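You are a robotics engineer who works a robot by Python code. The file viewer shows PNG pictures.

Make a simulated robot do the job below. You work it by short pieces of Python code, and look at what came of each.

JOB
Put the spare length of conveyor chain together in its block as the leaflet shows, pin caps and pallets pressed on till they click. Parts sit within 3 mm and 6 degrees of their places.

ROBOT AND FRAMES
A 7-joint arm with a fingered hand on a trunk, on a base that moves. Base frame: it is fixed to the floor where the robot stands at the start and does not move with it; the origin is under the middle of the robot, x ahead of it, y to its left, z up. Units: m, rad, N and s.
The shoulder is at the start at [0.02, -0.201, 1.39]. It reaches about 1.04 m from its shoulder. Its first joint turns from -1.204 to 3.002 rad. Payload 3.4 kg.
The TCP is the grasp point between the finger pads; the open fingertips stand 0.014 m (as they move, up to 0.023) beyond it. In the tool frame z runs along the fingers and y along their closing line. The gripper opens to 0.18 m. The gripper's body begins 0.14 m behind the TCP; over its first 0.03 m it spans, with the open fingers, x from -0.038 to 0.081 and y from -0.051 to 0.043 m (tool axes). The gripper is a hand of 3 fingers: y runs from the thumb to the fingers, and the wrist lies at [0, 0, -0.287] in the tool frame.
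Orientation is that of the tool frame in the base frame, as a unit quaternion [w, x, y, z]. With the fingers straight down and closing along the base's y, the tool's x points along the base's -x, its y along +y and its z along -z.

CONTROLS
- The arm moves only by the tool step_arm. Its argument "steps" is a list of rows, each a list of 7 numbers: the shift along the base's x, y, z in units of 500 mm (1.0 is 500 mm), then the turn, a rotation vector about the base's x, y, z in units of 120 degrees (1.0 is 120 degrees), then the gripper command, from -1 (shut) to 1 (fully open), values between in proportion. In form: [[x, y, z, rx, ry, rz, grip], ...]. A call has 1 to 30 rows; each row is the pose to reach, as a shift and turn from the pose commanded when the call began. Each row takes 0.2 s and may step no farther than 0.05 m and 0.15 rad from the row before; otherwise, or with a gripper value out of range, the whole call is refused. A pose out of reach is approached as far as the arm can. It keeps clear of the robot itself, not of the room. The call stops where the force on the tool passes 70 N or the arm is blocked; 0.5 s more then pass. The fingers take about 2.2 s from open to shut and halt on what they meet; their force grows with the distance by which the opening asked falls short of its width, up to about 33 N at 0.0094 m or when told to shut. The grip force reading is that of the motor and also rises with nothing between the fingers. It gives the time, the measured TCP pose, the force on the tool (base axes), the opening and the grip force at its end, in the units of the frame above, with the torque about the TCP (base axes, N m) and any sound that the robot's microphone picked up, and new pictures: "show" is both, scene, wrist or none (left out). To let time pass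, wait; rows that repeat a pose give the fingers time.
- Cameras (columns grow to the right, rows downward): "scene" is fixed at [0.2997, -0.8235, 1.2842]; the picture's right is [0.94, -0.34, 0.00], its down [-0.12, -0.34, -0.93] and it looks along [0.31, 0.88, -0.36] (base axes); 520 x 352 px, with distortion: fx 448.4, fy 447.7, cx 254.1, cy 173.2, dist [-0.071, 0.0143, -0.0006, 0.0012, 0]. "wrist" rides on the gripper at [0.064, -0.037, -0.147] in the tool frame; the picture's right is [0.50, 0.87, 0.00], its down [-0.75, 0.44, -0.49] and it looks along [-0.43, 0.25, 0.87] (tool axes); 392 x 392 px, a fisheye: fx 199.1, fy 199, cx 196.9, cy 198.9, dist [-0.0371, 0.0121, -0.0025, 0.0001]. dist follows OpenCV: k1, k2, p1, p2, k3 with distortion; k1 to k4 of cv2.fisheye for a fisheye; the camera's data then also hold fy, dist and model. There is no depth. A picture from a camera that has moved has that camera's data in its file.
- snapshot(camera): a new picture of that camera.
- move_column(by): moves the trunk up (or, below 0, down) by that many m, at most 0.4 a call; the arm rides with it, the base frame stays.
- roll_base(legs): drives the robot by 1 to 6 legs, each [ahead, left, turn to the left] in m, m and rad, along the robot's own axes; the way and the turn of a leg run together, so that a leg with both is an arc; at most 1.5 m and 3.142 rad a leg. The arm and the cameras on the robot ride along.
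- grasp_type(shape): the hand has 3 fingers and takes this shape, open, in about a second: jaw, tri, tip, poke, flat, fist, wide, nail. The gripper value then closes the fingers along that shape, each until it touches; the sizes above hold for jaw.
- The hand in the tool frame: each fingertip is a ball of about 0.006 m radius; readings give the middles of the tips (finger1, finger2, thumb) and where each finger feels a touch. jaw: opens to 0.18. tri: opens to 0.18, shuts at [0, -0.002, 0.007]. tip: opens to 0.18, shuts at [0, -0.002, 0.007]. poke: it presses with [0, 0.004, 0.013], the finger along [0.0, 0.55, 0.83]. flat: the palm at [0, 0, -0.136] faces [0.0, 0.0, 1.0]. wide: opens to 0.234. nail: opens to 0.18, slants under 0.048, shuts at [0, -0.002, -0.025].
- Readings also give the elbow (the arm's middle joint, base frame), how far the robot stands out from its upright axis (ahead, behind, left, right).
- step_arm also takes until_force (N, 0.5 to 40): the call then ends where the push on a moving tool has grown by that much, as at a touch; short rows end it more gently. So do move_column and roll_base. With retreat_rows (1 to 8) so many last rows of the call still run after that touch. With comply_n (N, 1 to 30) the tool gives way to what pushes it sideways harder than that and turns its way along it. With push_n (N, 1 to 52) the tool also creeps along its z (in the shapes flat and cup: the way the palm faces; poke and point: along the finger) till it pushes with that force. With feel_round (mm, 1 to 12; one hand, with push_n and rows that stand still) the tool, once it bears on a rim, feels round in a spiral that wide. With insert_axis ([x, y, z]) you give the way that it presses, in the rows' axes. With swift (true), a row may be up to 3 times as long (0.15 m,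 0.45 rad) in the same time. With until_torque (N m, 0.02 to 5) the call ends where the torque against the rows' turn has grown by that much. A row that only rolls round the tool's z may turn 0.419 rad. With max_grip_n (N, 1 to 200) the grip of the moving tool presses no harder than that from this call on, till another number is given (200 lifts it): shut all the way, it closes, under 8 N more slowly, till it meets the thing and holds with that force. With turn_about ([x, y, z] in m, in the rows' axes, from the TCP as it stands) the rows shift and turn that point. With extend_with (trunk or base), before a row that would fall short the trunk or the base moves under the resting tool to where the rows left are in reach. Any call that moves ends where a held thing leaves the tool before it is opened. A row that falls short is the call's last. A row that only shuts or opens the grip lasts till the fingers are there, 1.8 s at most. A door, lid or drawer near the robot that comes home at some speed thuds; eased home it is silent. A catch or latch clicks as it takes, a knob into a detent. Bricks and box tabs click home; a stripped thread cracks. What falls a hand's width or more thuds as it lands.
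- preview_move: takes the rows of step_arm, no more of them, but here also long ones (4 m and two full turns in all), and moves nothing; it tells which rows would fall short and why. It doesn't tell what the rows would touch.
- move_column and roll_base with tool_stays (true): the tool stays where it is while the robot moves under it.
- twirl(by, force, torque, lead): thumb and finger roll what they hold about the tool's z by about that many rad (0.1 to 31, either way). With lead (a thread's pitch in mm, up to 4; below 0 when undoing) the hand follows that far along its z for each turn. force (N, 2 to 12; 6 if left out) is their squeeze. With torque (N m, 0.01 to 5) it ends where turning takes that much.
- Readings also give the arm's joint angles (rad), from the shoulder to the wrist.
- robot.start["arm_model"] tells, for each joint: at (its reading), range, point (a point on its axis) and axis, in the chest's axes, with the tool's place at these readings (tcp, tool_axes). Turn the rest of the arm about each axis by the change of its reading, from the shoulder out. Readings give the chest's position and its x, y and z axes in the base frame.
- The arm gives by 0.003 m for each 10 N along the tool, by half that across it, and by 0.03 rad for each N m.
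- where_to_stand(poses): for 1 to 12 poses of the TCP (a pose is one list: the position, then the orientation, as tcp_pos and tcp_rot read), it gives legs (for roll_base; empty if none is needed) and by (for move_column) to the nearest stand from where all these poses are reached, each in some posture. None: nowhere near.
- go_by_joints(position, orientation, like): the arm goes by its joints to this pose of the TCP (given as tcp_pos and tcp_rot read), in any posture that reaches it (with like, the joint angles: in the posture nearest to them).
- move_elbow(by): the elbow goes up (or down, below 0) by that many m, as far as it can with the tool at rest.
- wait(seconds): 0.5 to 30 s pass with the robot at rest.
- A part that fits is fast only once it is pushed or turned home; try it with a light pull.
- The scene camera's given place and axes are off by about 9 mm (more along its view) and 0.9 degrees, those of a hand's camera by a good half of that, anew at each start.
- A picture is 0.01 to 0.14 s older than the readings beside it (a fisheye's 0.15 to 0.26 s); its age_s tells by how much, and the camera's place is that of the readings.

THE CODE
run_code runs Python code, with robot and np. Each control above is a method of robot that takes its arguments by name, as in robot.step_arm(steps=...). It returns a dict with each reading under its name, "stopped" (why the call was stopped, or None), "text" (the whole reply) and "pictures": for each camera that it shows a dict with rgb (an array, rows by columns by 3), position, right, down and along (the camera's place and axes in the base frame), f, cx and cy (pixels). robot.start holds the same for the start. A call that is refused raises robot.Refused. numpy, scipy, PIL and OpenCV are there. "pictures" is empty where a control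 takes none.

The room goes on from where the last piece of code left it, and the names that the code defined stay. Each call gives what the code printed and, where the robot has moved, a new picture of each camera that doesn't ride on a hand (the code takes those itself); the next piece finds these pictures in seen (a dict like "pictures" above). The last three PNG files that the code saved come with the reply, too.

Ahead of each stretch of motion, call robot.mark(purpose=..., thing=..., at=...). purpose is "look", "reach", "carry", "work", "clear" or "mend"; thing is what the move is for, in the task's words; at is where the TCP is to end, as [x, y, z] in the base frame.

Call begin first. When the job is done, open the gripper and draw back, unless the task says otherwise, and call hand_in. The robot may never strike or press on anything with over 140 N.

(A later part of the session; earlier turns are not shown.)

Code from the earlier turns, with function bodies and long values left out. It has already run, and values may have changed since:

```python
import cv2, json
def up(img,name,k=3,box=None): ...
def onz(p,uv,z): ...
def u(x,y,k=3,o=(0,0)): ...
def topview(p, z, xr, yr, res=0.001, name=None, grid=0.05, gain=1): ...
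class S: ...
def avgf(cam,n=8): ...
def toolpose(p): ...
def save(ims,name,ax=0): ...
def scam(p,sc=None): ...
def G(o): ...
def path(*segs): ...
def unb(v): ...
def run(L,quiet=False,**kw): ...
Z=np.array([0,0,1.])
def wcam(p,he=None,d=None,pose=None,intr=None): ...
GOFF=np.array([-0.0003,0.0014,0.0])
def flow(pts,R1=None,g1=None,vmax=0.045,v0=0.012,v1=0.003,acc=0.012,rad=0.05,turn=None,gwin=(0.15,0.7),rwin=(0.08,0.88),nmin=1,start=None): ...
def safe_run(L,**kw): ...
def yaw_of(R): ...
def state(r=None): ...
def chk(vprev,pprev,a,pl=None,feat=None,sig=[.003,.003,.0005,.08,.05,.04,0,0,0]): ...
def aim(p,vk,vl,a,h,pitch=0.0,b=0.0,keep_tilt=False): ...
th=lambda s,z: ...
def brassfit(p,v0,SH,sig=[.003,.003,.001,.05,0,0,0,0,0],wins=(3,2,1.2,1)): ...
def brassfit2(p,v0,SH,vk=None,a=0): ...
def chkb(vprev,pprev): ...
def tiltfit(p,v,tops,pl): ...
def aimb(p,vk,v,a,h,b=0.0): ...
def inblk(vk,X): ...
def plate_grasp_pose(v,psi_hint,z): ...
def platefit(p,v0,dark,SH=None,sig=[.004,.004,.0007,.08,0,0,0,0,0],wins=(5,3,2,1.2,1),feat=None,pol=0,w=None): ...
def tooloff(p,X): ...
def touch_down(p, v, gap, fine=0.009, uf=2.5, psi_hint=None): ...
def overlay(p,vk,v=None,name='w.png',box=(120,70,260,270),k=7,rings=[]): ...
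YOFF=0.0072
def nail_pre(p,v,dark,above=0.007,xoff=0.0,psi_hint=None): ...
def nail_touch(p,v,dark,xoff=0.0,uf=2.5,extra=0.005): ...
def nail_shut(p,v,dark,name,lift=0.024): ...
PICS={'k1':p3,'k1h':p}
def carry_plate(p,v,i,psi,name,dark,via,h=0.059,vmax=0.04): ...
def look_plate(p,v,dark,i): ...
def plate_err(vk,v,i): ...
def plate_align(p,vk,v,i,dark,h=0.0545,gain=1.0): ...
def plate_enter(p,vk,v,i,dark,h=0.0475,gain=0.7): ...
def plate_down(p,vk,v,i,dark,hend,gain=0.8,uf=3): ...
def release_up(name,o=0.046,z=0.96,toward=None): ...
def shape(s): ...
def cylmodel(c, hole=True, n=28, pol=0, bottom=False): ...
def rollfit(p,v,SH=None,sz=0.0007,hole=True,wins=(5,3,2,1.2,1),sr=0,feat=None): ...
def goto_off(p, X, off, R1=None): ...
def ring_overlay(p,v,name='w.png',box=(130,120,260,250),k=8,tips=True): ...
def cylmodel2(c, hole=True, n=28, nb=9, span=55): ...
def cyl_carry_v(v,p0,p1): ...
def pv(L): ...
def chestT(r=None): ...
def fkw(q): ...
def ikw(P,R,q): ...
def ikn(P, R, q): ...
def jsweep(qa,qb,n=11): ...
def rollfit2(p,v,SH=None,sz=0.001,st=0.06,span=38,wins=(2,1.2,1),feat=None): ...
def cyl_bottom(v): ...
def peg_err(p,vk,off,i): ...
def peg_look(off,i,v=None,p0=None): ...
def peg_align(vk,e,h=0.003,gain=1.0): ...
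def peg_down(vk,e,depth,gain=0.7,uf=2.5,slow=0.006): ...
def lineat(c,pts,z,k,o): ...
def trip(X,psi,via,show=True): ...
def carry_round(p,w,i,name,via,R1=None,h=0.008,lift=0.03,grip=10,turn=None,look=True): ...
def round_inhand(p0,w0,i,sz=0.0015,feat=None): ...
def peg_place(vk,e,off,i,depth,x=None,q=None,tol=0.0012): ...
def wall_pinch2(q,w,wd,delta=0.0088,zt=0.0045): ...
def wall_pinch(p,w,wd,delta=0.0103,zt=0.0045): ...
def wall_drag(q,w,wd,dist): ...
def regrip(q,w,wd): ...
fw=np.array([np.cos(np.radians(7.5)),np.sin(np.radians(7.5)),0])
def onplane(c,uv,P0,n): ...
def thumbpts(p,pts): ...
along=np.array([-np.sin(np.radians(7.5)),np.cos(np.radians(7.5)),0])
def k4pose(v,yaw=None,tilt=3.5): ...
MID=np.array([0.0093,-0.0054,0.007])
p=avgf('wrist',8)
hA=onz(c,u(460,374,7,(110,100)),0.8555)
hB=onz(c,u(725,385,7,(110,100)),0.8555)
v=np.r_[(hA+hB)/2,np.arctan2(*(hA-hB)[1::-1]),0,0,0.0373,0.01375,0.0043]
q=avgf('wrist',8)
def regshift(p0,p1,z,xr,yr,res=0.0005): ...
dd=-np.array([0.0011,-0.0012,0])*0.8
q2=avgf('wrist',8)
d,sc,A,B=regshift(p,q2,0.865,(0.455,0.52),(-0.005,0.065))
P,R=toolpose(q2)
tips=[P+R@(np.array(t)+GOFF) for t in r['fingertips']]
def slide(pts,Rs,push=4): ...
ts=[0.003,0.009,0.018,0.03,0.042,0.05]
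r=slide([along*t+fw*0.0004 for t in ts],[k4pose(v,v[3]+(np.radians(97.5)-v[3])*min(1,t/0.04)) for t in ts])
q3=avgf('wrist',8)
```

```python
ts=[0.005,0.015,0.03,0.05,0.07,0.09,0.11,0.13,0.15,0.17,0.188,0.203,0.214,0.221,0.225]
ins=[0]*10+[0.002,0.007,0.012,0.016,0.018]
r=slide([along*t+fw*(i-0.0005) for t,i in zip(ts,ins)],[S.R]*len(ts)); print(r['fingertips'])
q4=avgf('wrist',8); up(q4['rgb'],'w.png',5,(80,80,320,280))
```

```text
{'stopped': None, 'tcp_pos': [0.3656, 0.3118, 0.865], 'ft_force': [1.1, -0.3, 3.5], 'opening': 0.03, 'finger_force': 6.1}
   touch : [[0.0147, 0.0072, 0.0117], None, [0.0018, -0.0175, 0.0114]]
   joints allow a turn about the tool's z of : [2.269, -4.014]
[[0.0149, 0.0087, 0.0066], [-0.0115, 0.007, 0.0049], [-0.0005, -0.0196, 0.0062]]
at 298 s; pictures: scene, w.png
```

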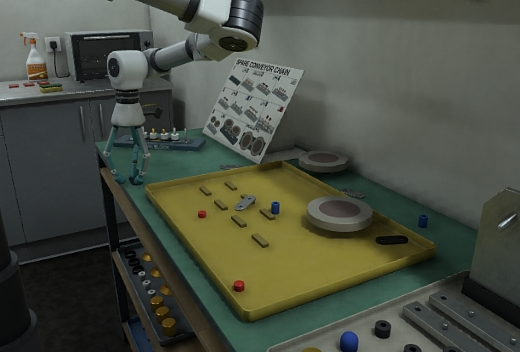

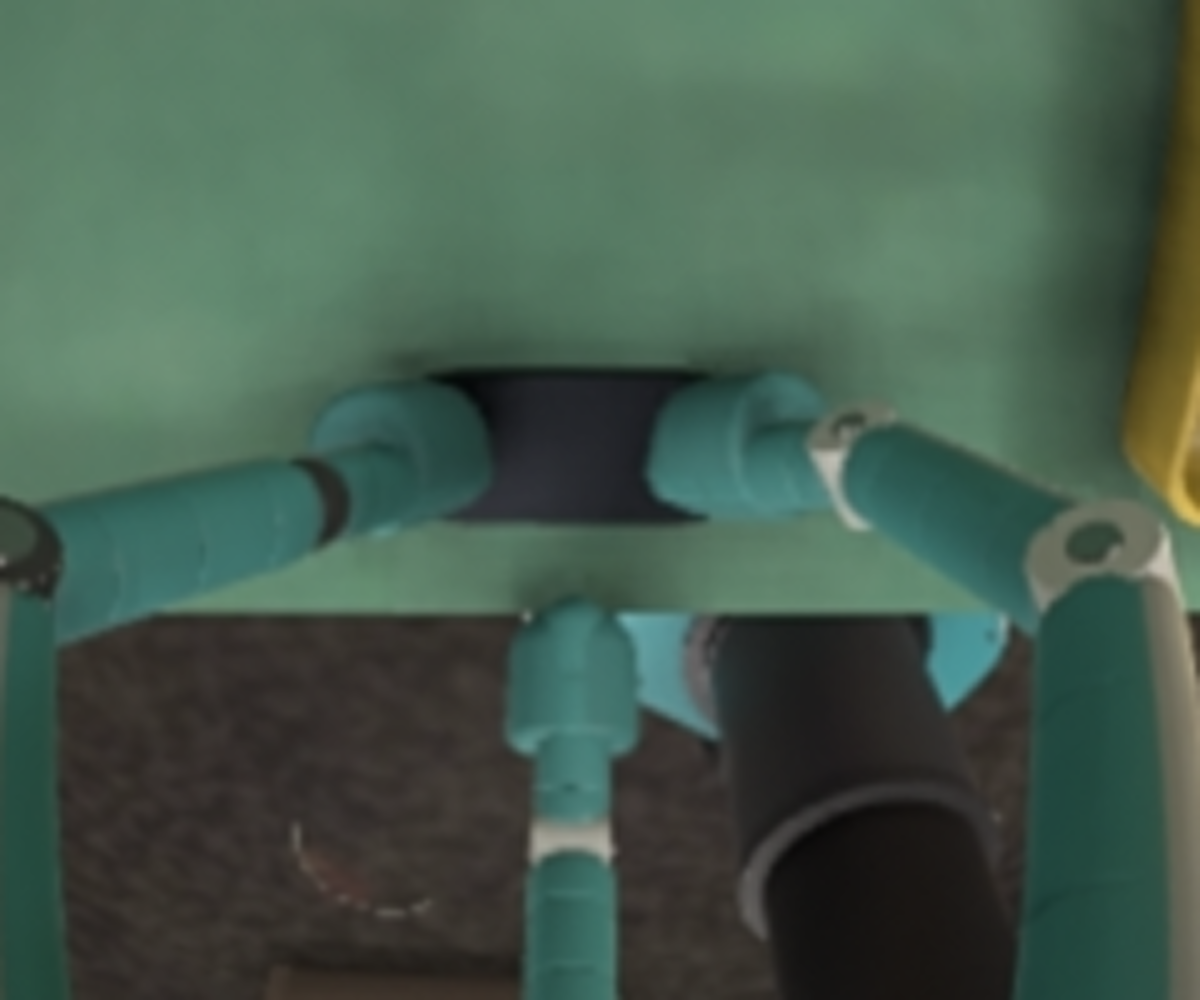

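```python
P,R=toolpose(q4); M=P+R@(np.array([0.0080,-0.0050,0.007])+GOFF); v=np.r_[M[:2],0.856,np.radians(97.5),0,0,0.0373,0.01375,0.0043]
Pg,Rg=plate_grasp_pose(v,np.radians(97.5),0.905)
robot.mark(purpose='reach',thing='black inner plate',at=[*Pg[:2].round(3),0.834])
L=path((S.P+Z*0.002,S.R,G(0.035),1),(S.P+Z*0.012,S.R,None,1))
L+=flow([Pg],Rg,v0=0.008,start=L[-1],rwin=(0,1)); r=safe_run(L); state()
p=avgf('wrist',6); v,info=platefit(p,v,True); print(v.round(4),info); overlay(p,None,v,box=(110,100,280,260),k=6)
r=shape('nail')
Pg,Rg=plate_grasp_pose(v,np.radians(97.5),0.868); Pg=S.P+(Pg-toolpose(p)[0])
L=[(S.P+(Pg-S.P)*f,Rg,G(o)) for f,o in zip([0,0,0.05,0.1,0.2,0.35,0.55,0.75,0.9,1,1,1],[0.165,0.15,0.135,0.12,0.105,0.09,0.075,0.062,0.052,0.046,0.046,0.046])]
r=run(L); print(r['fingertips'])
p=avgf('wrist',6); v,info=platefit(p,v,True); print(v.round(4),info,tooloff(p,v[:3]).round(4)); overlay(p,None,v,box=(100,90,300,290),k=6)
```

```text
{'stopped': None, 'tcp_pos': [0.3676, 0.3114, 0.9052], 'ft_force': [0.1, 0.1, 0.3], 'opening': 0.0355, 'finger_force': 0.1}
   joints allow a turn about the tool's z of : [1.047, -5.061]
t 300.7 elbow [0.5702, 0.0287, 1.2666] q [0.812, 1.082, -1.257, 2.072, -2.054, 1.419, 1.972] tips [[0.0202, 0.0117, 0.0071], [-0.0204, 0.0127, 0.0072], [0.0006, -0.0247, 0.007]]
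[0.3707 0.313  0.8565 1.6036 0.     0.     0.0373 0.0138 0.0043] {'n': 68, 'N': 84, 'med': 0.15, 'inl': 0.93, 'bias': 0.12}
{'stopped': None, 'tcp_pos': [0.3654, 0.3134, 0.8656], 'ft_force': [0.1, 0.5, 0.1], 'opening': 0.0453, 'finger_force': 0.0}
   mean force : [-0.18, 0.14, -0.12]
   joints allow a turn about the tool's z of : [1.047, -5.236]
[[0.0265, 0.0152, -0.025], [-0.025, 0.0151, -0.0247], [-0.0009, -0.0292, -0.0244]]
[0.37   0.3135 0.8566 1.6137 0.     0.     0.0373 0.0138 0.0043] {'n': 75, 'N': 84, 'med': 0.14, 'inl': 0.91, 'bias': 0.11} [-0.0009 -0.0073  0.0109]
at 306 s; pictures: scene, w.png
```

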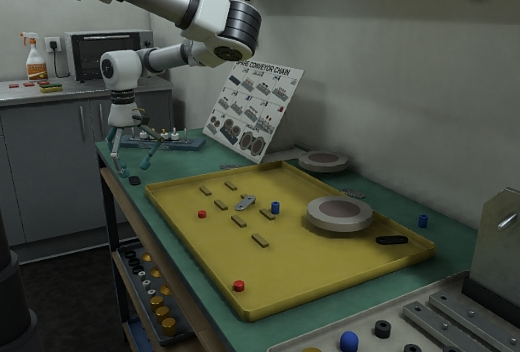

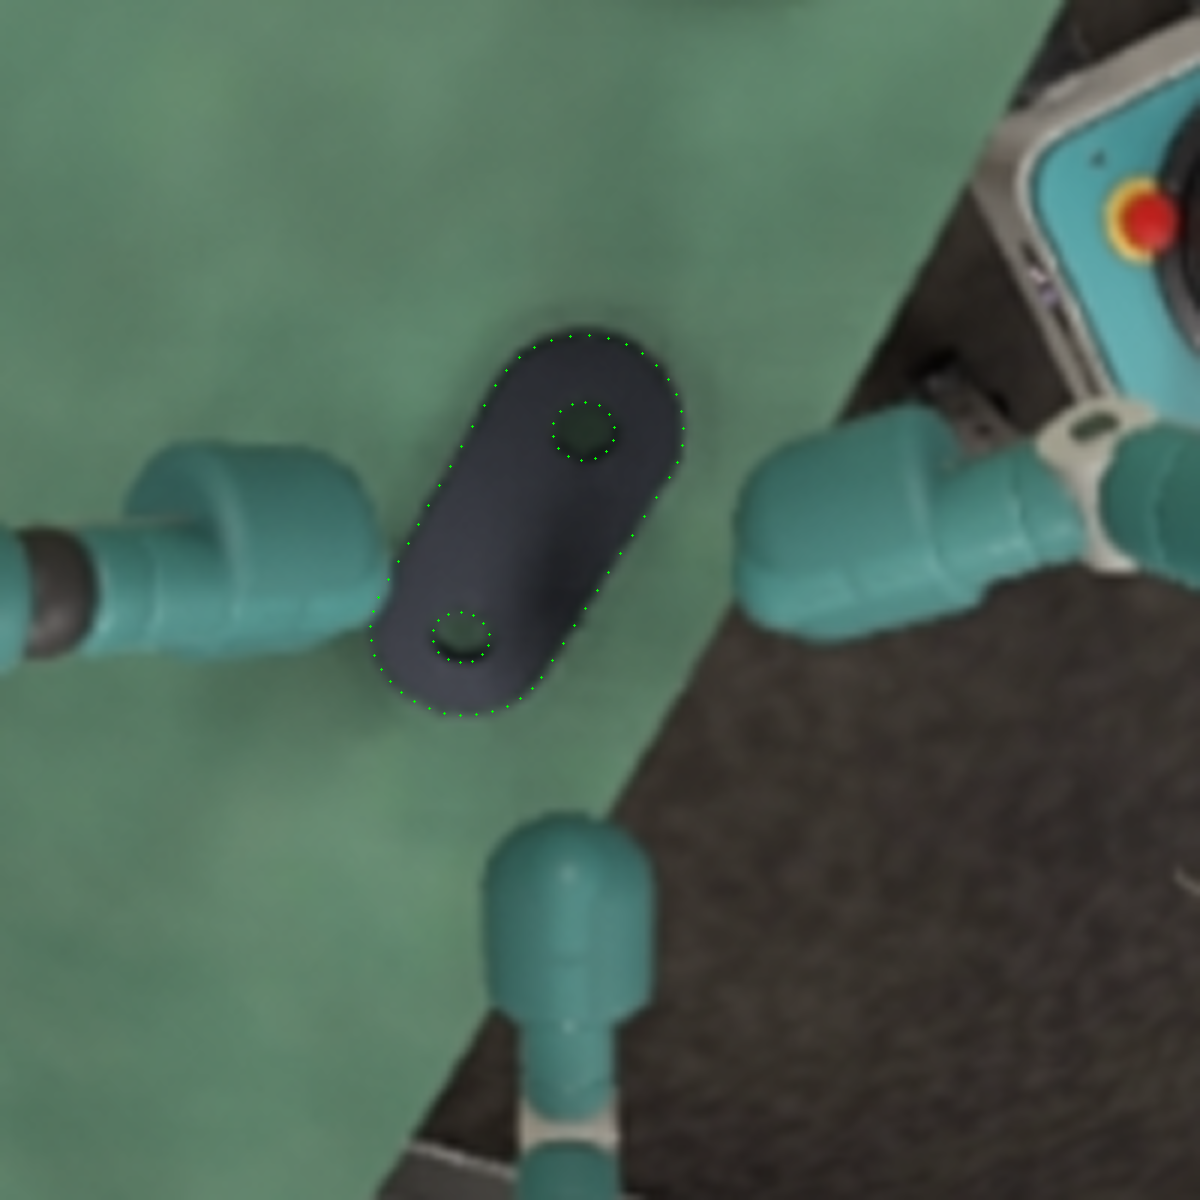

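```python
def nail_pick(p,v,dark,name):
    p1,v1=nail_pre(p,v,dark); o=tooloff(p1,v1[:3])
    if not(abs(o[1]+YOFF)<0.003 and abs(o[0])<0.004): overlay(p1,None,v1,box=(100,90,300,290),k=6); return p1,v1,False
    p2,v2=nail_touch(p1,v1,dark); o=tooloff(p2,v2[:3])
    if not(abs(o[1]+YOFF)<0.0025 and o[2]<-0.021 and S.last['stopped']): overlay(p2,None,v2,box=(100,90,300,290),k=6); print('check touch'); return p2,v2,False
    return nail_shut(p2,v2,dark,name)
p3,v3,ok=nail_pick(p,v,True,'black inner plate')
```

```text
pre [ 0.     -0.0074 -0.0146] 0.1
{'stopped': "stopped in row 7: the force on the tool changed by as much as was asked; the commanded pose now lies on the row's line, as far along as the tool got", 'tcp_pos': [0.3664, 0.3144, 0.8329], 'ft_force': [0.0, -0.7, 0.6], 'opening': 0.0459, 'finger_force': 0.1}
   touch : [None, None, [-0.0007, -0.0292, -0.0173]]
   joints allow a turn about the tool's z of : [1.047, -5.236]
   stopped in row 7 : the force on the tool changed by as much as was asked; the commanded pose now lies on the row's line, as far along as the tool got
touch [ 0.0009 -0.0053 -0.0228] [[0.0265, 0.0152, -0.025], [-0.0254, 0.0151, -0.025], [0.0008, -0.0293, -0.025]]
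{'stopped': None, 'tcp_pos': [0.3658, 0.315, 0.8338], 'ft_force': [-0.4, 0.4, 3.9], 'opening': 0.0318, 'finger_force': 4.8}
   mean force : [0.07, -0.08, 4.13]
   touch : [[0.0145, 0.0066, -0.02], [-0.015, 0.0071, -0.0195], [0.001, -0.0213, -0.0203]]
   joints allow a turn about the tool's z of : [1.047, -5.236]
{'stopped': None, 'tcp_pos': [0.3667, 0.3122, 0.8567], 'ft_force': [0.1, 0.1, -0.7], 'opening': 0.031, 'finger_force': 4.9}
   touch : [[0.0161, 0.0055, -0.0202], [-0.0167, 0.0061, -0.0203], [0.0003, -0.0217, -0.0178]]
   joints allow a turn about the tool's z of : [1.047, -5.236]
held [ 0.0013 -0.0082 -0.0221] [[0.017, 0.0105, -0.0244], [-0.0165, 0.0107, -0.0253], [-0.0006, -0.022, -0.0254]]
at 312 s; pictures: scene, w.png
```

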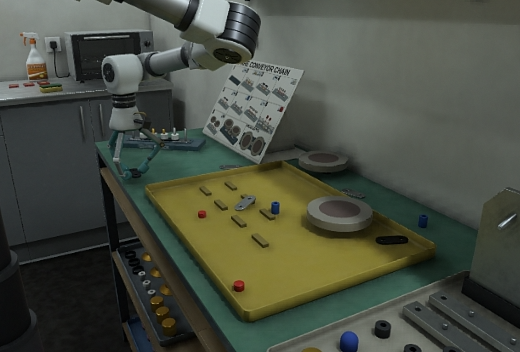

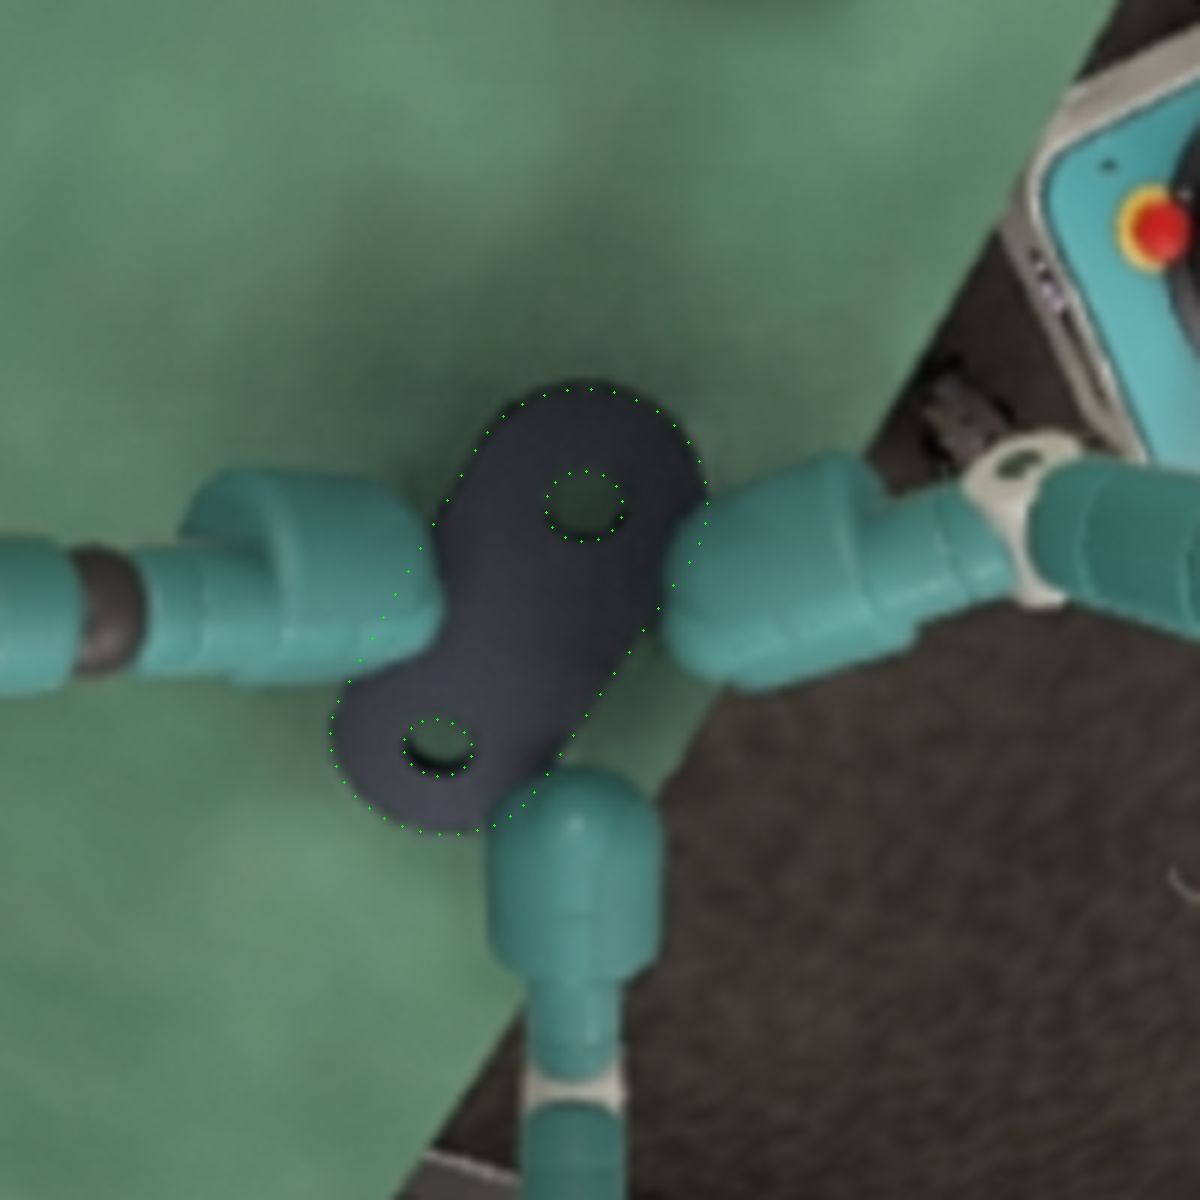

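```python
def plate_place(res,i,dark,hend,htop=0.047):
    p4,vk,v4=res
    for k in range(3):
        p4,vk,v4=plate_align(p4,vk,v4,i,dark,htop+0.0075)
        e,h,ry=plate_err(vk,v4,i)
        if np.linalg.norm(e)<1.1 and abs(ry)<1.2: break
    else: print('not aligned'); return p4,vk,v4,False
    p4,vk,v4=plate_enter(p4,vk,v4,i,dark,htop+0.0005,gain=0.5)
    e,h,ry=plate_err(vk,v4,i)
    if S.last['stopped'] or np.linalg.norm(e)>1.3: print('check'); return p4,vk,v4,False
    p4,vk,v4=plate_down(p4,vk,v4,i,dark,hend)
    return p4,vk,v4,True
res=carry_plate(p3,v3,1,np.radians(148.3),'black inner plate',True,[S.P+np.array([0.005,0.05,0.07])])
if res: p6,vk,v6,ok=plate_place(res,1,True,0.029)
```

```text
[0.451  0.6345 0.9053] 148.0 turn 55.3
{'stopped': None, 'tcp_pos': [0.4515, 0.6346, 0.905], 'ft_force': [-0.3, -0.1, 0.2], 'opening': 0.031, 'finger_force': 4.7}
   mean force : [0.2, 0.19, -0.83]
   touch : [[0.0148, 0.0065, -0.02], [-0.0147, 0.0067, -0.0208], [0.0002, -0.0216, -0.0177]]
   joints allow a turn about the tool's z of : [2.618, -3.491]
in hand [ 0.0011 -0.0075 -0.0218] err u,v [-0.72 -0.04] h 57.9 rot [-0.04 -0.15  0.43]
in hand [ 0.0012 -0.0075 -0.0219] err u,v [0.13 0.89] h 55.0 rot [ 0.01 -0.16  0.28]
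{'stopped': None, 'tcp_pos': [0.453, 0.6348, 0.8937], 'ft_force': [-0.7, -1.1, -0.8], 'opening': 0.031, 'finger_force': 4.3}
   touch : [[0.0146, 0.0054, -0.0204], [-0.0144, 0.0069, -0.0207], [0.0006, -0.0209, -0.0187]]
   joints allow a turn about the tool's z of : [2.618, -3.491]
in hand [ 0.0015 -0.0077 -0.0228] err u,v [0.31 1.52] h 49.9 rot [-0.11 -0.11  0.94]
check
at 317 s; pictures: scene, w.png
```

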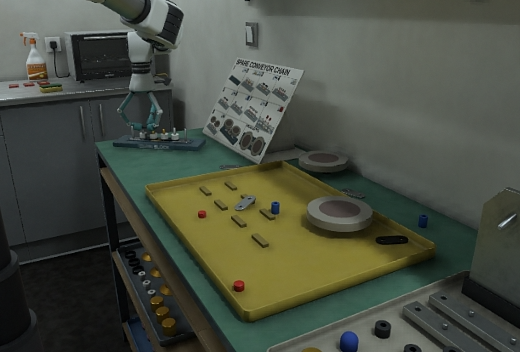

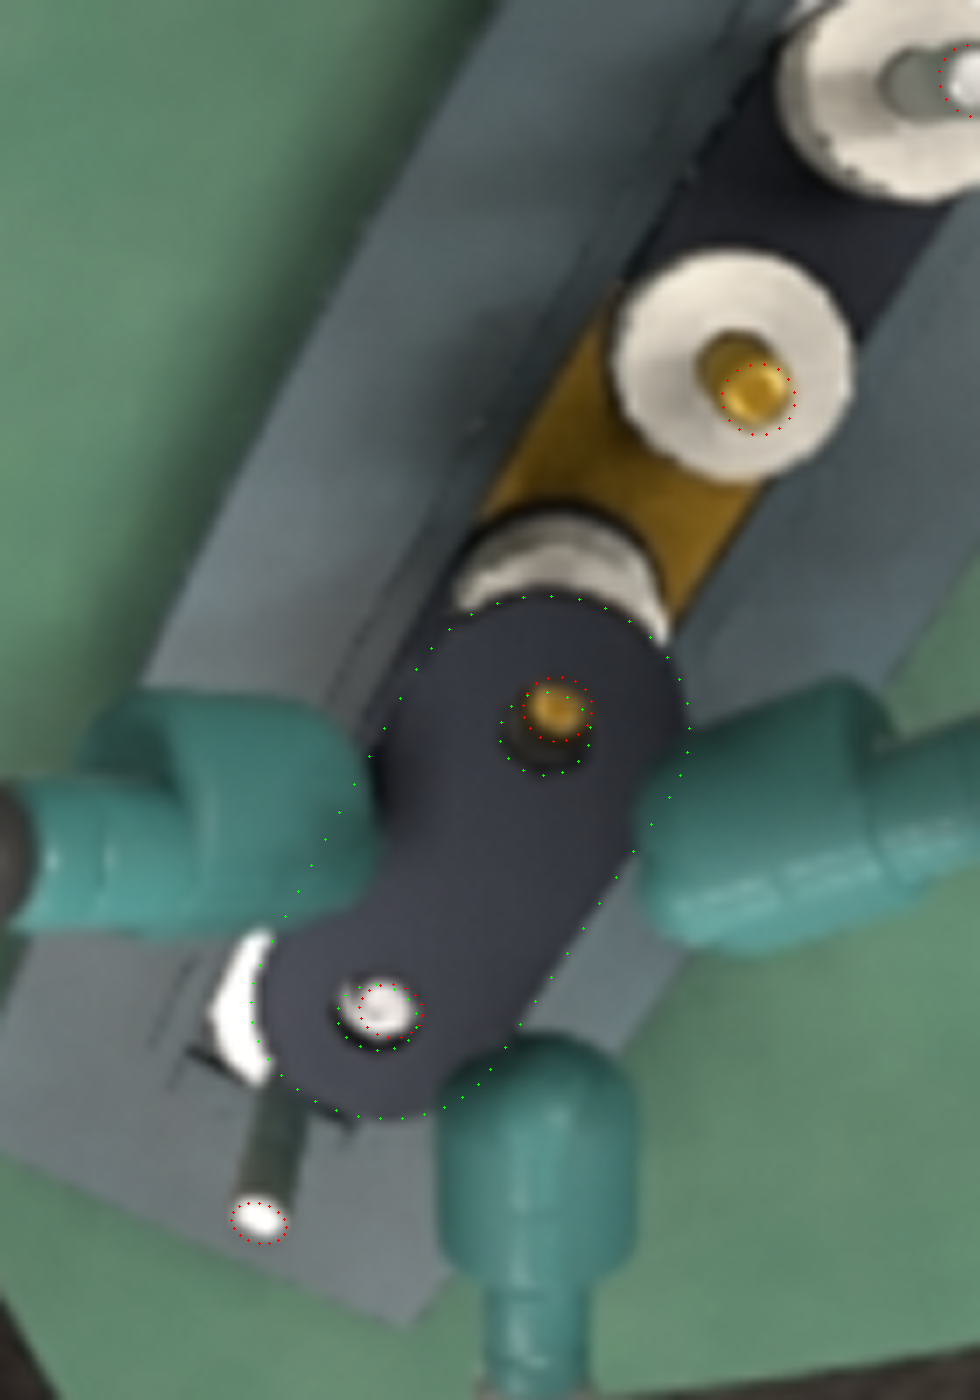

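```python
x,info=platefit(res[0],res[2],True,sig=[.004,.004,.003,.08,.15,.15,0,0,0]); print('before',np.degrees(x[4:6]).round(1))
x,info=platefit(p6,v6,True,sig=[.004,.004,.003,.08,.15,.15,0,0,0]); print('now',np.degrees(x[4:6]).round(1),tooloff(p6,x[:3]).round(4))
e,h,ry=plate_err(vk,v6,1)
p7,vk,v7=plate_align(p6,vk,v6,1,True,h/1000-0.0003,gain=0.9)
x,info=platefit(p7,v7,True,sig=[.004,.004,.003,.08,.15,.15,0,0,0]); print('now',np.degrees(x[4:6]).round(1),tooloff(p7,x[:3]).round(4))
```

```text
before [4.8 0.1]
now [ 5.  -1.5] [ 0.0012 -0.0077 -0.0217]
in hand [ 0.0016 -0.0077 -0.0231] err u,v [-0.21  0.61] h 47.4 rot [ 0.08 -0.24  0.27]
now [ 0.7 -0.9] [ 0.0014 -0.0076 -0.0224]
at 318 s; pictures: scene, w.png
```

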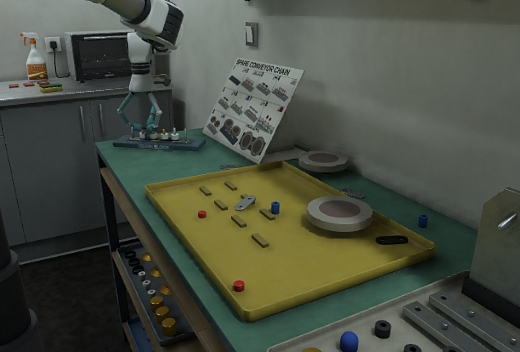

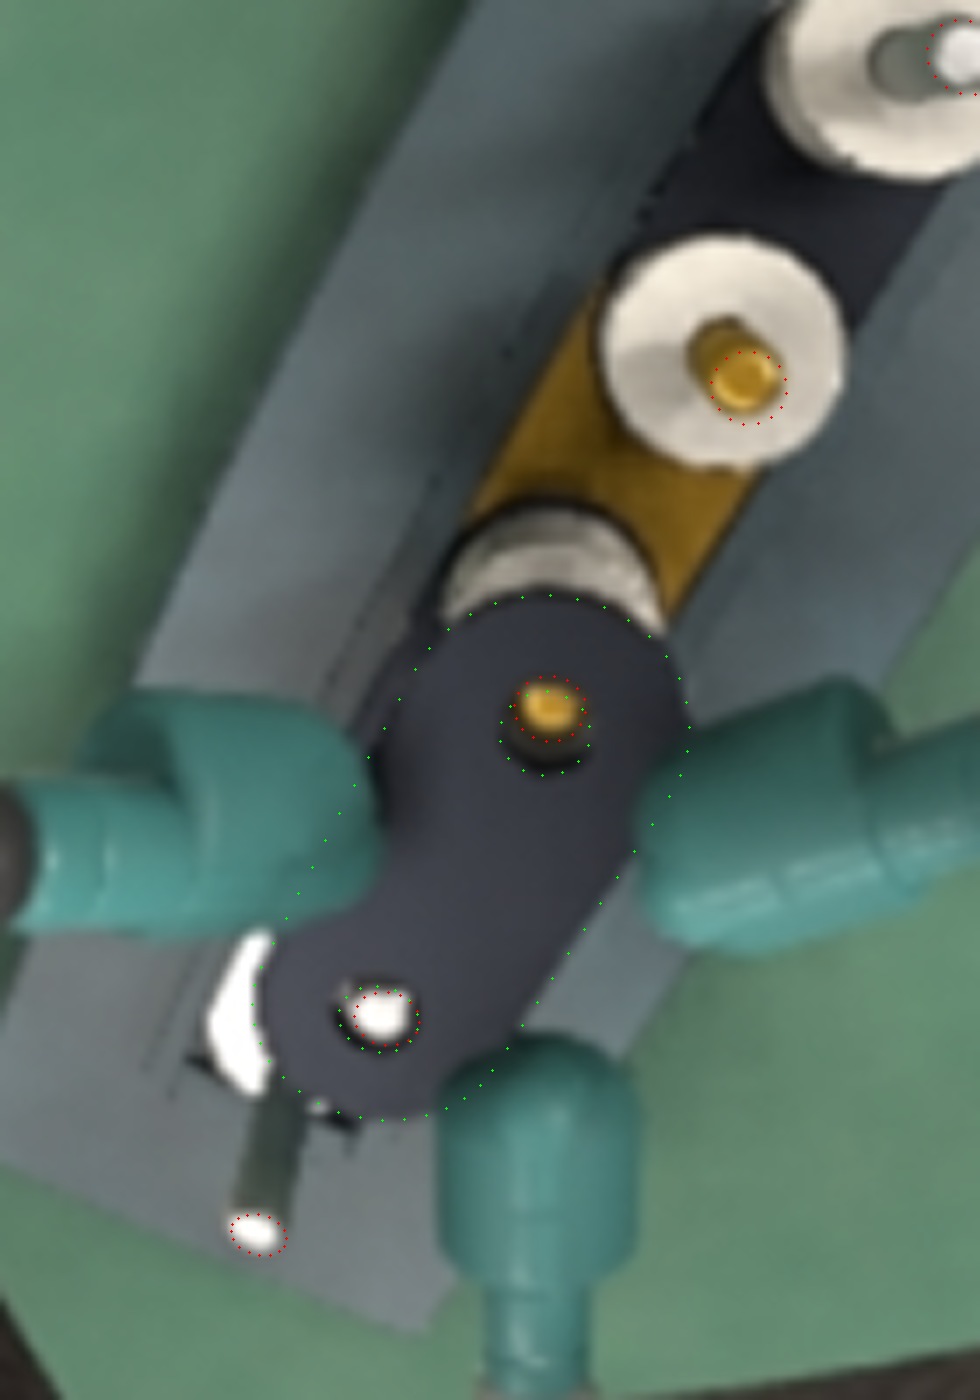

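```python
p8,vk,v8=plate_down(p7,vk,v7,1,True,0.029)
```

```text
{'stopped': "stopped in row 9: the force on the tool changed by as much as was asked; the commanded pose now lies on the row's line, as far along as the tool got", 'tcp_pos': [0.4528, 0.6328, 0.8768], 'ft_force': [1.3, 2.1, 0.1], 'opening': 0.0301, 'finger_force': 5.2}
   touch : [[0.0147, 0.0056, -0.0194], [-0.0151, 0.0068, -0.021], [0.0015, -0.0207, -0.0188]]
   joints allow a turn about the tool's z of : [2.618, -3.491]
   stopped in row 9 : the force on the tool changed by as much as was asked; the commanded pose now lies on the row's line, as far along as the tool got
in hand [ 0.001  -0.007  -0.0217] err u,v [ 0.11 -0.89] h 29.4 rot [-0.04 -0.23  1.49]
at 320 s; pictures: scene, w.png
```

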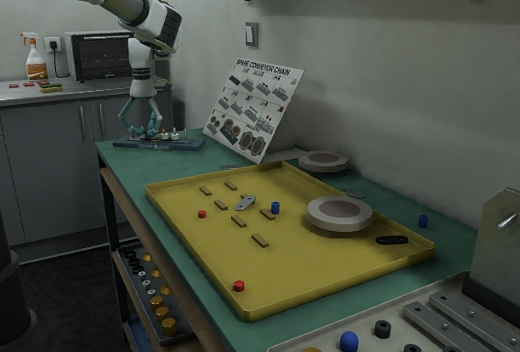

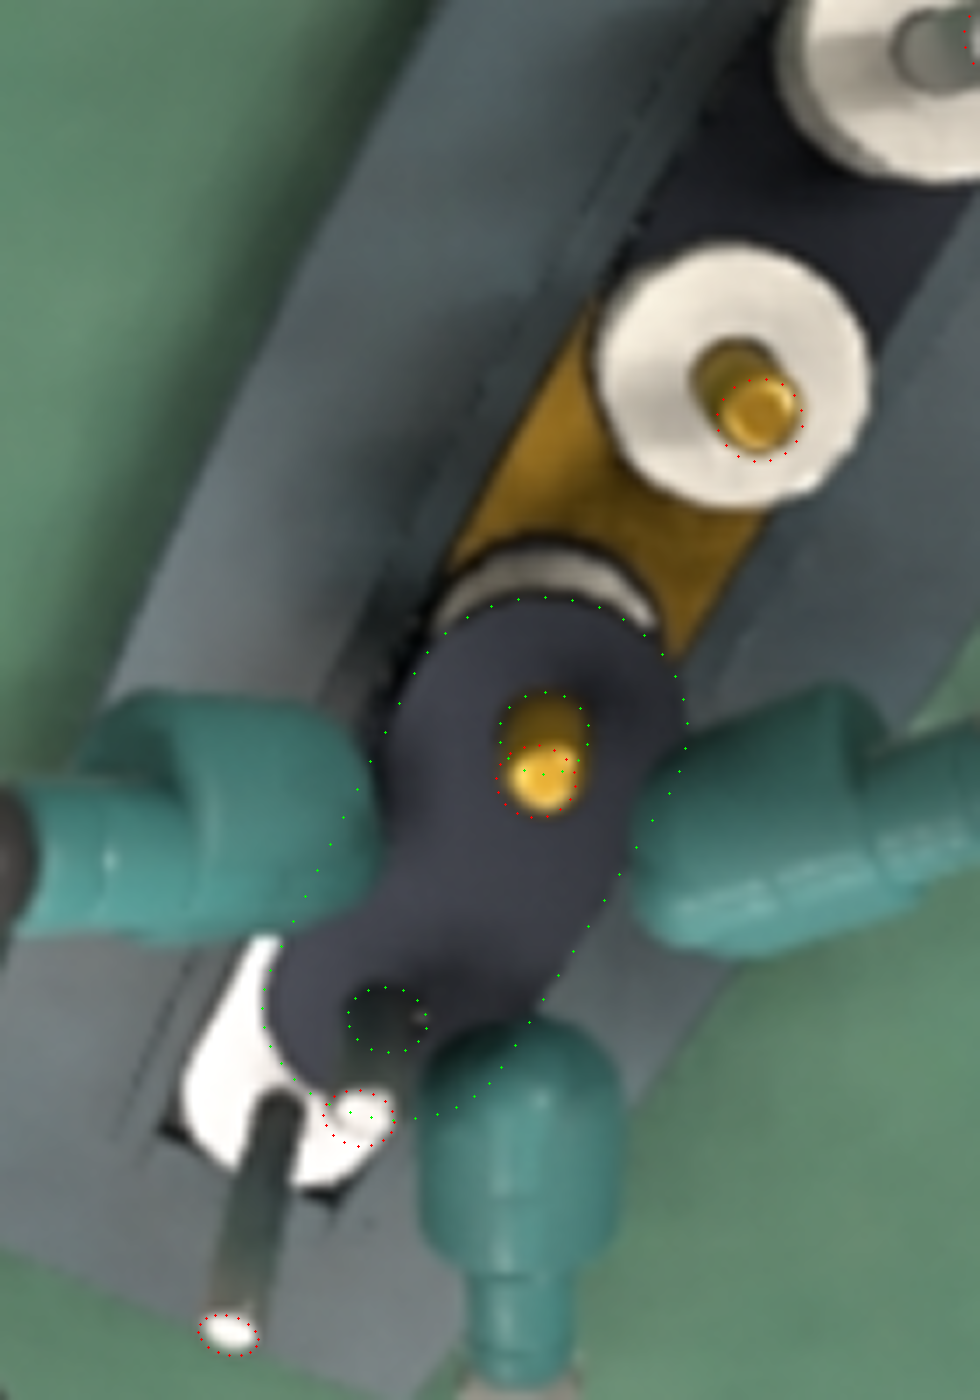

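```python
def go_plate(v,psi,via,name,dark,zh=0.868,o=0.046,lift=0.045,turn=None,appr=0.035):
    Pg,Rg=plate_grasp_pose(v,np.radians(psi),zh); print(Pg.round(4),np.degrees(yaw_of(Rg)).round(1))
    robot.mark(purpose='reach',thing=name,at=Pg.round(3).tolist())
    L=path((S.P+Z*0.010,S.R,None,1),(S.P+Z*lift,S.R,None,2))
    L+=flow([np.array(x,float) for x in via]+[Pg+Z*appr,Pg],Rg,G(o),vmax=0.048,v0=0.022,rad=0.08,turn=turn,start=L[-1]); L+=[L[-1]]*2
    r=safe_run(L)
    if r is None: return None
    p=avgf('wrist',8); w,info=platefit(p,v,dark); print(w.round(4),info,tooloff(p,w[:3]).round(4)); overlay(p,None,w,box=(100,90,300,290),k=6); return p,w
release_up('black inner plate',0.046)
vk2=np.array([0.807,-0.214,0.8598,np.radians(-15),0,0,0.0373,0.01375,0.0043])
res=go_plate(vk2,165,[S.P+Z*0.07,[0.57,0.2,0.945],[0.775,-0.19,0.93]],'black inner plate',True)
```

```text
[ 0.8058 -0.2197  0.868 ] 165.0
{'stopped': None, 'tcp_pos': [0.8065, -0.2198, 0.8677], 'ft_force': [-0.2, -0.5, 0.1], 'opening': 0.0455, 'finger_force': 0.1}
   mean force : [0.03, 0.04, 0.11]
   joints allow a turn about the tool's z of : [4.887, -1.396]
[ 0.8066 -0.2142  0.8604 -0.2646  0.      0.      0.0373  0.0138  0.0043] {'n': 66, 'N': 84, 'med': 0.11, 'inl': 0.95, 'bias': 0.02} [-0.0003 -0.0082  0.0076]
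at 328 s; pictures: scene, w.png
```

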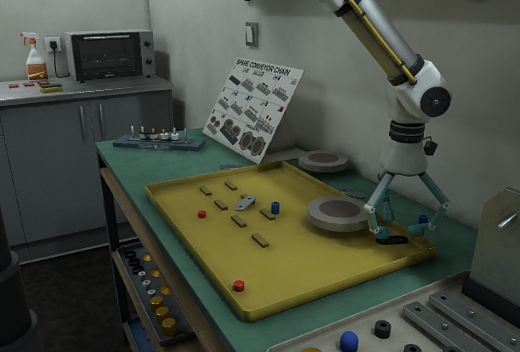

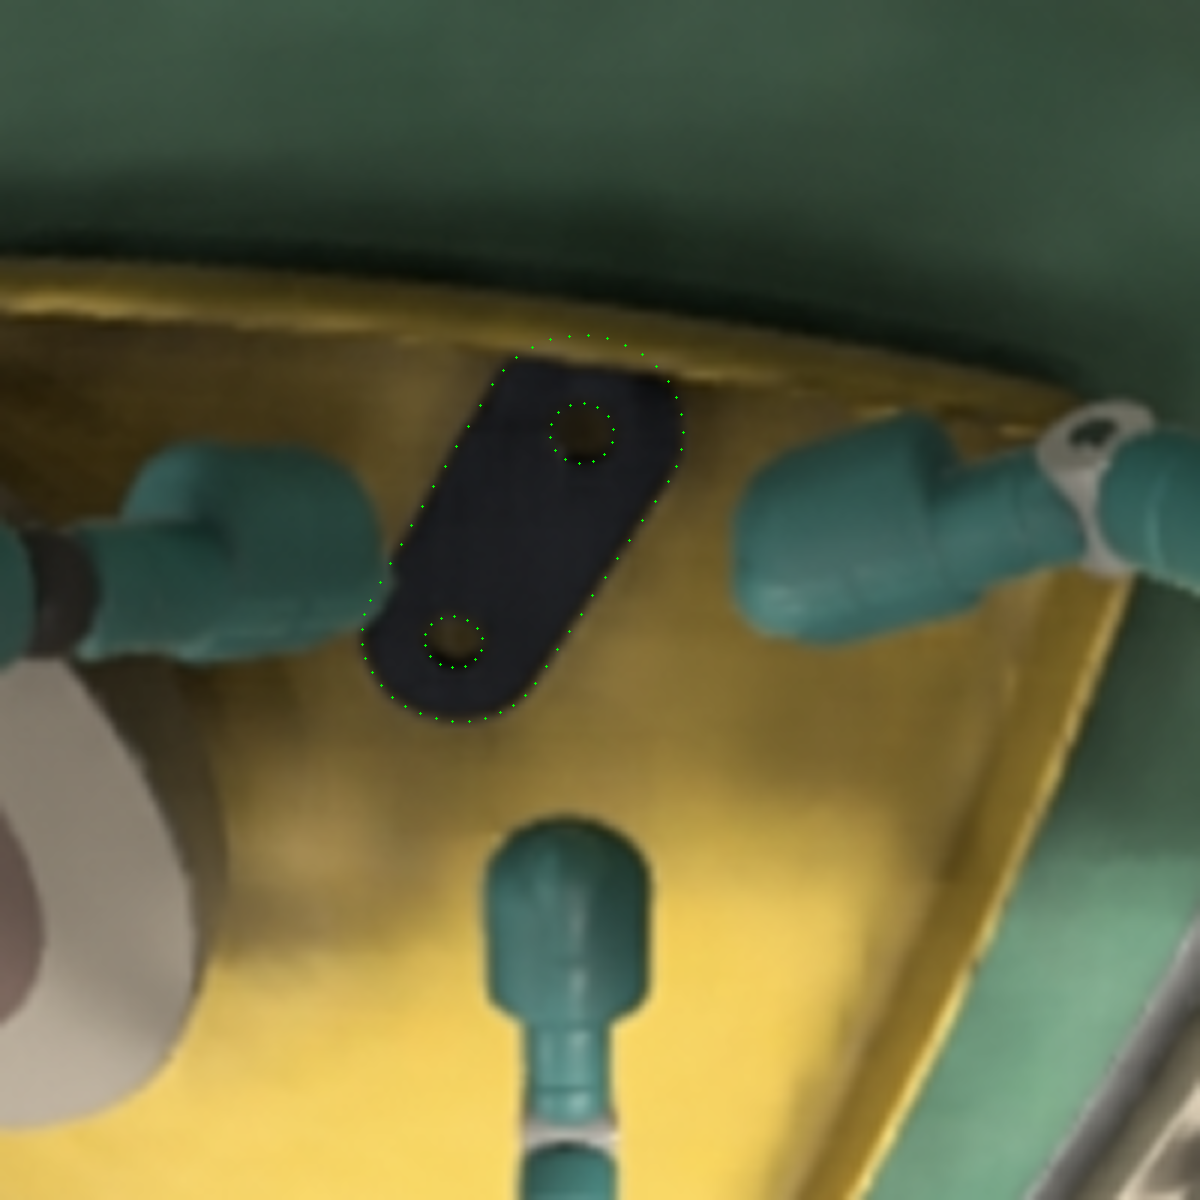

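```python
p,v=res; PICS['k2']=p; up(p['rgb'],'full.png',3); c=wcam(p)
rim=np.array([onz(c,u(x,y,6,(100,90)),0.8775) for x,y in [(100,308),(400,340),(720,382),(1010,434)]]); Pg,Rg=plate_grasp_pose(v,np.radians(165),0); Cg=Pg+Rg@GOFF
gap=((rim-Cg)@fw); print(rim.round(4),gap.round(4))
if gap.min()>0.034: p3,v3,ok=nail_pick(p,v,True,'black inner plate')
```

```text
[[ 0.8321 -0.156   0.8775]
 [ 0.8361 -0.1941  0.8775]
 [ 0.8409 -0.2319  0.8775]
 [ 0.8455 -0.269   0.8775]] [0.0357 0.0346 0.0345 0.0343]
pre [-0.0004 -0.0075 -0.0128] -0.4
{'stopped': "stopped in row 3: the force on the tool changed by as much as was asked; the commanded pose now lies on the row's line, as far along as the tool got", 'tcp_pos': [0.808, -0.2183, 0.8449], 'ft_force': [-2.1, -1.1, 2.5], 'opening': 0.0451, 'finger_force': 0.1}
   touch : [[0.0476, 0.0254, -0.028], None, None]
   joints allow a turn about the tool's z of : [4.887, -1.222]
   stopped in row 3 : the force on the tool changed by as much as was asked; the commanded pose now lies on the row's line, as far along as the tool got
touch [-0.0007 -0.0078 -0.0135] [[0.0255, 0.015, -0.0246], [-0.025, 0.0152, -0.025], [0.0003, -0.0289, -0.0237]]
check touch
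at 331 s; pictures: scene, full.png, w.png
```

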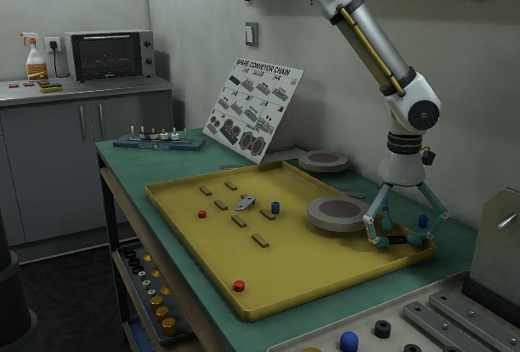

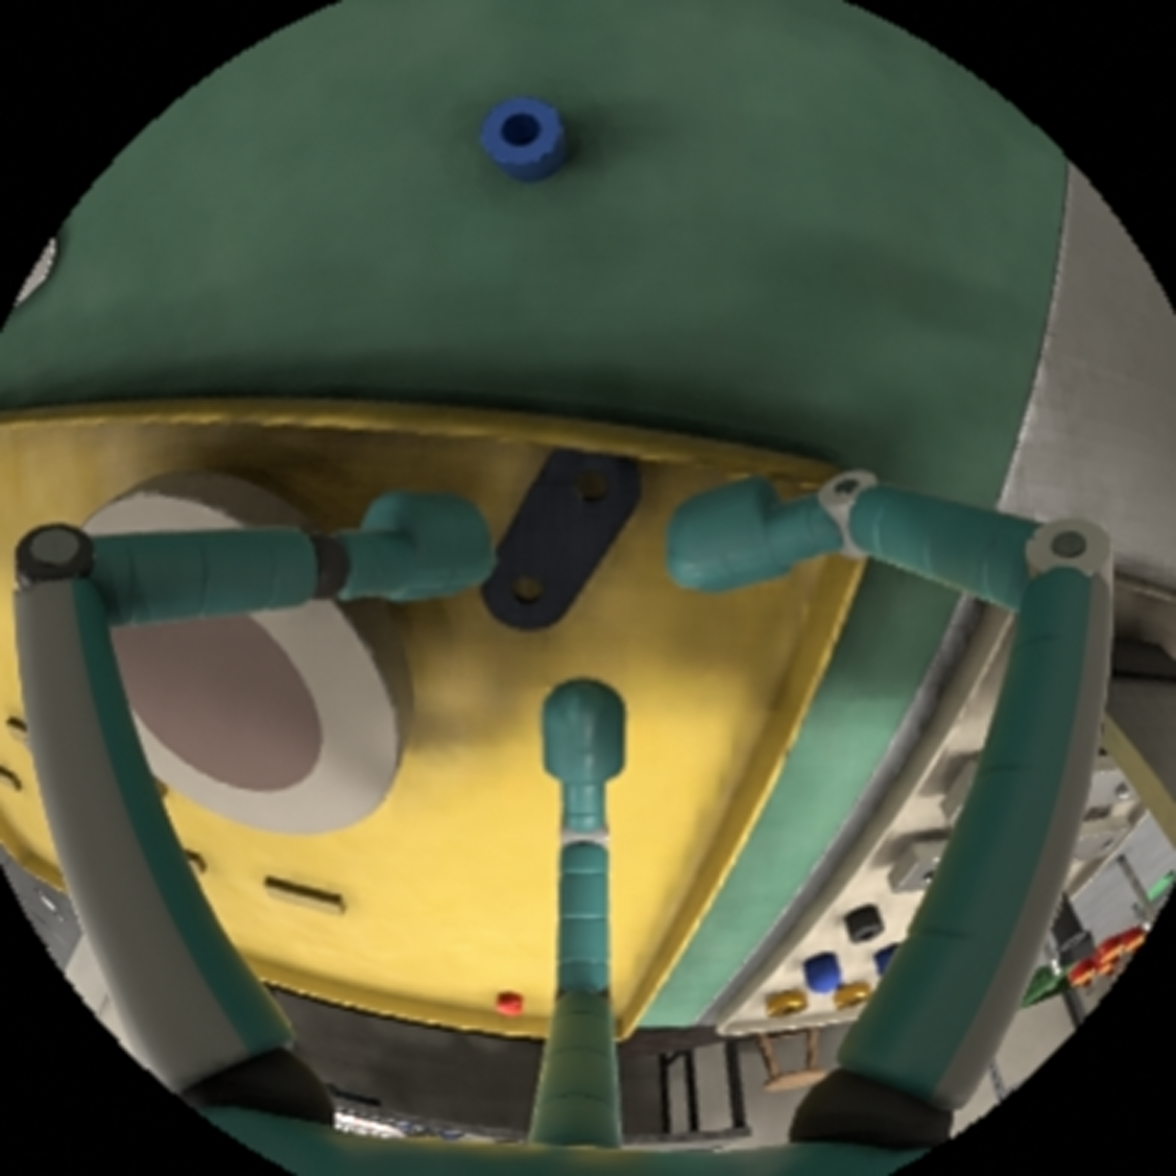

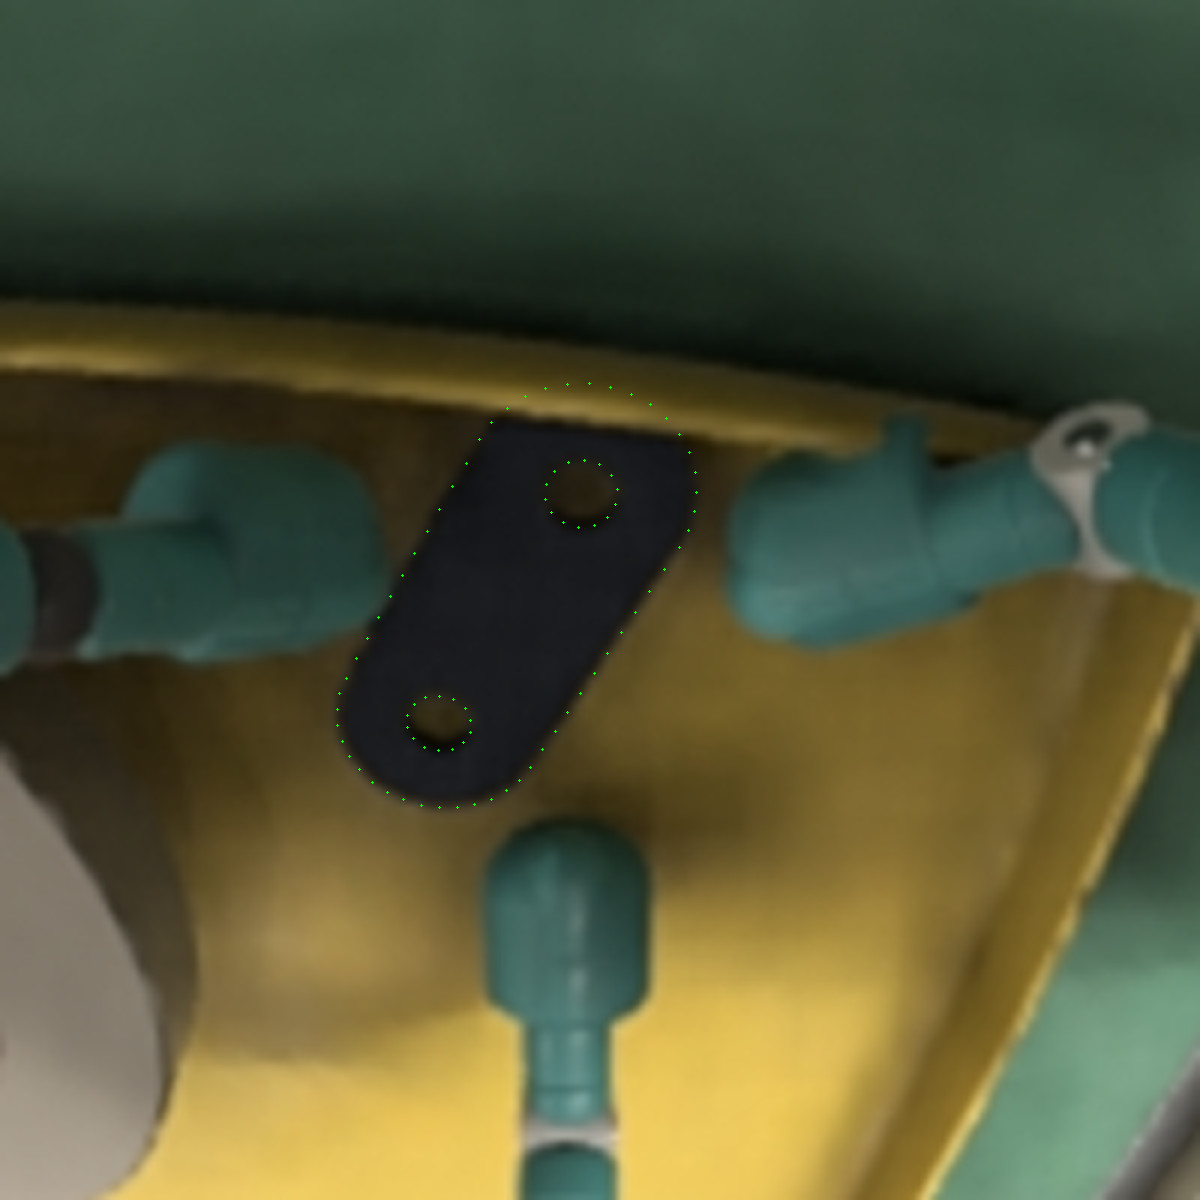

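```python
pt=avgf('wrist',10); ps=avgf('scene',14); cs=scam(ps); up(ps['rgb'],'s.png',10,(350,170,460,260)); up(pt['rgb'],'full.png',3)
```

```text
at 331 s; pictures: s.png, full.png
```

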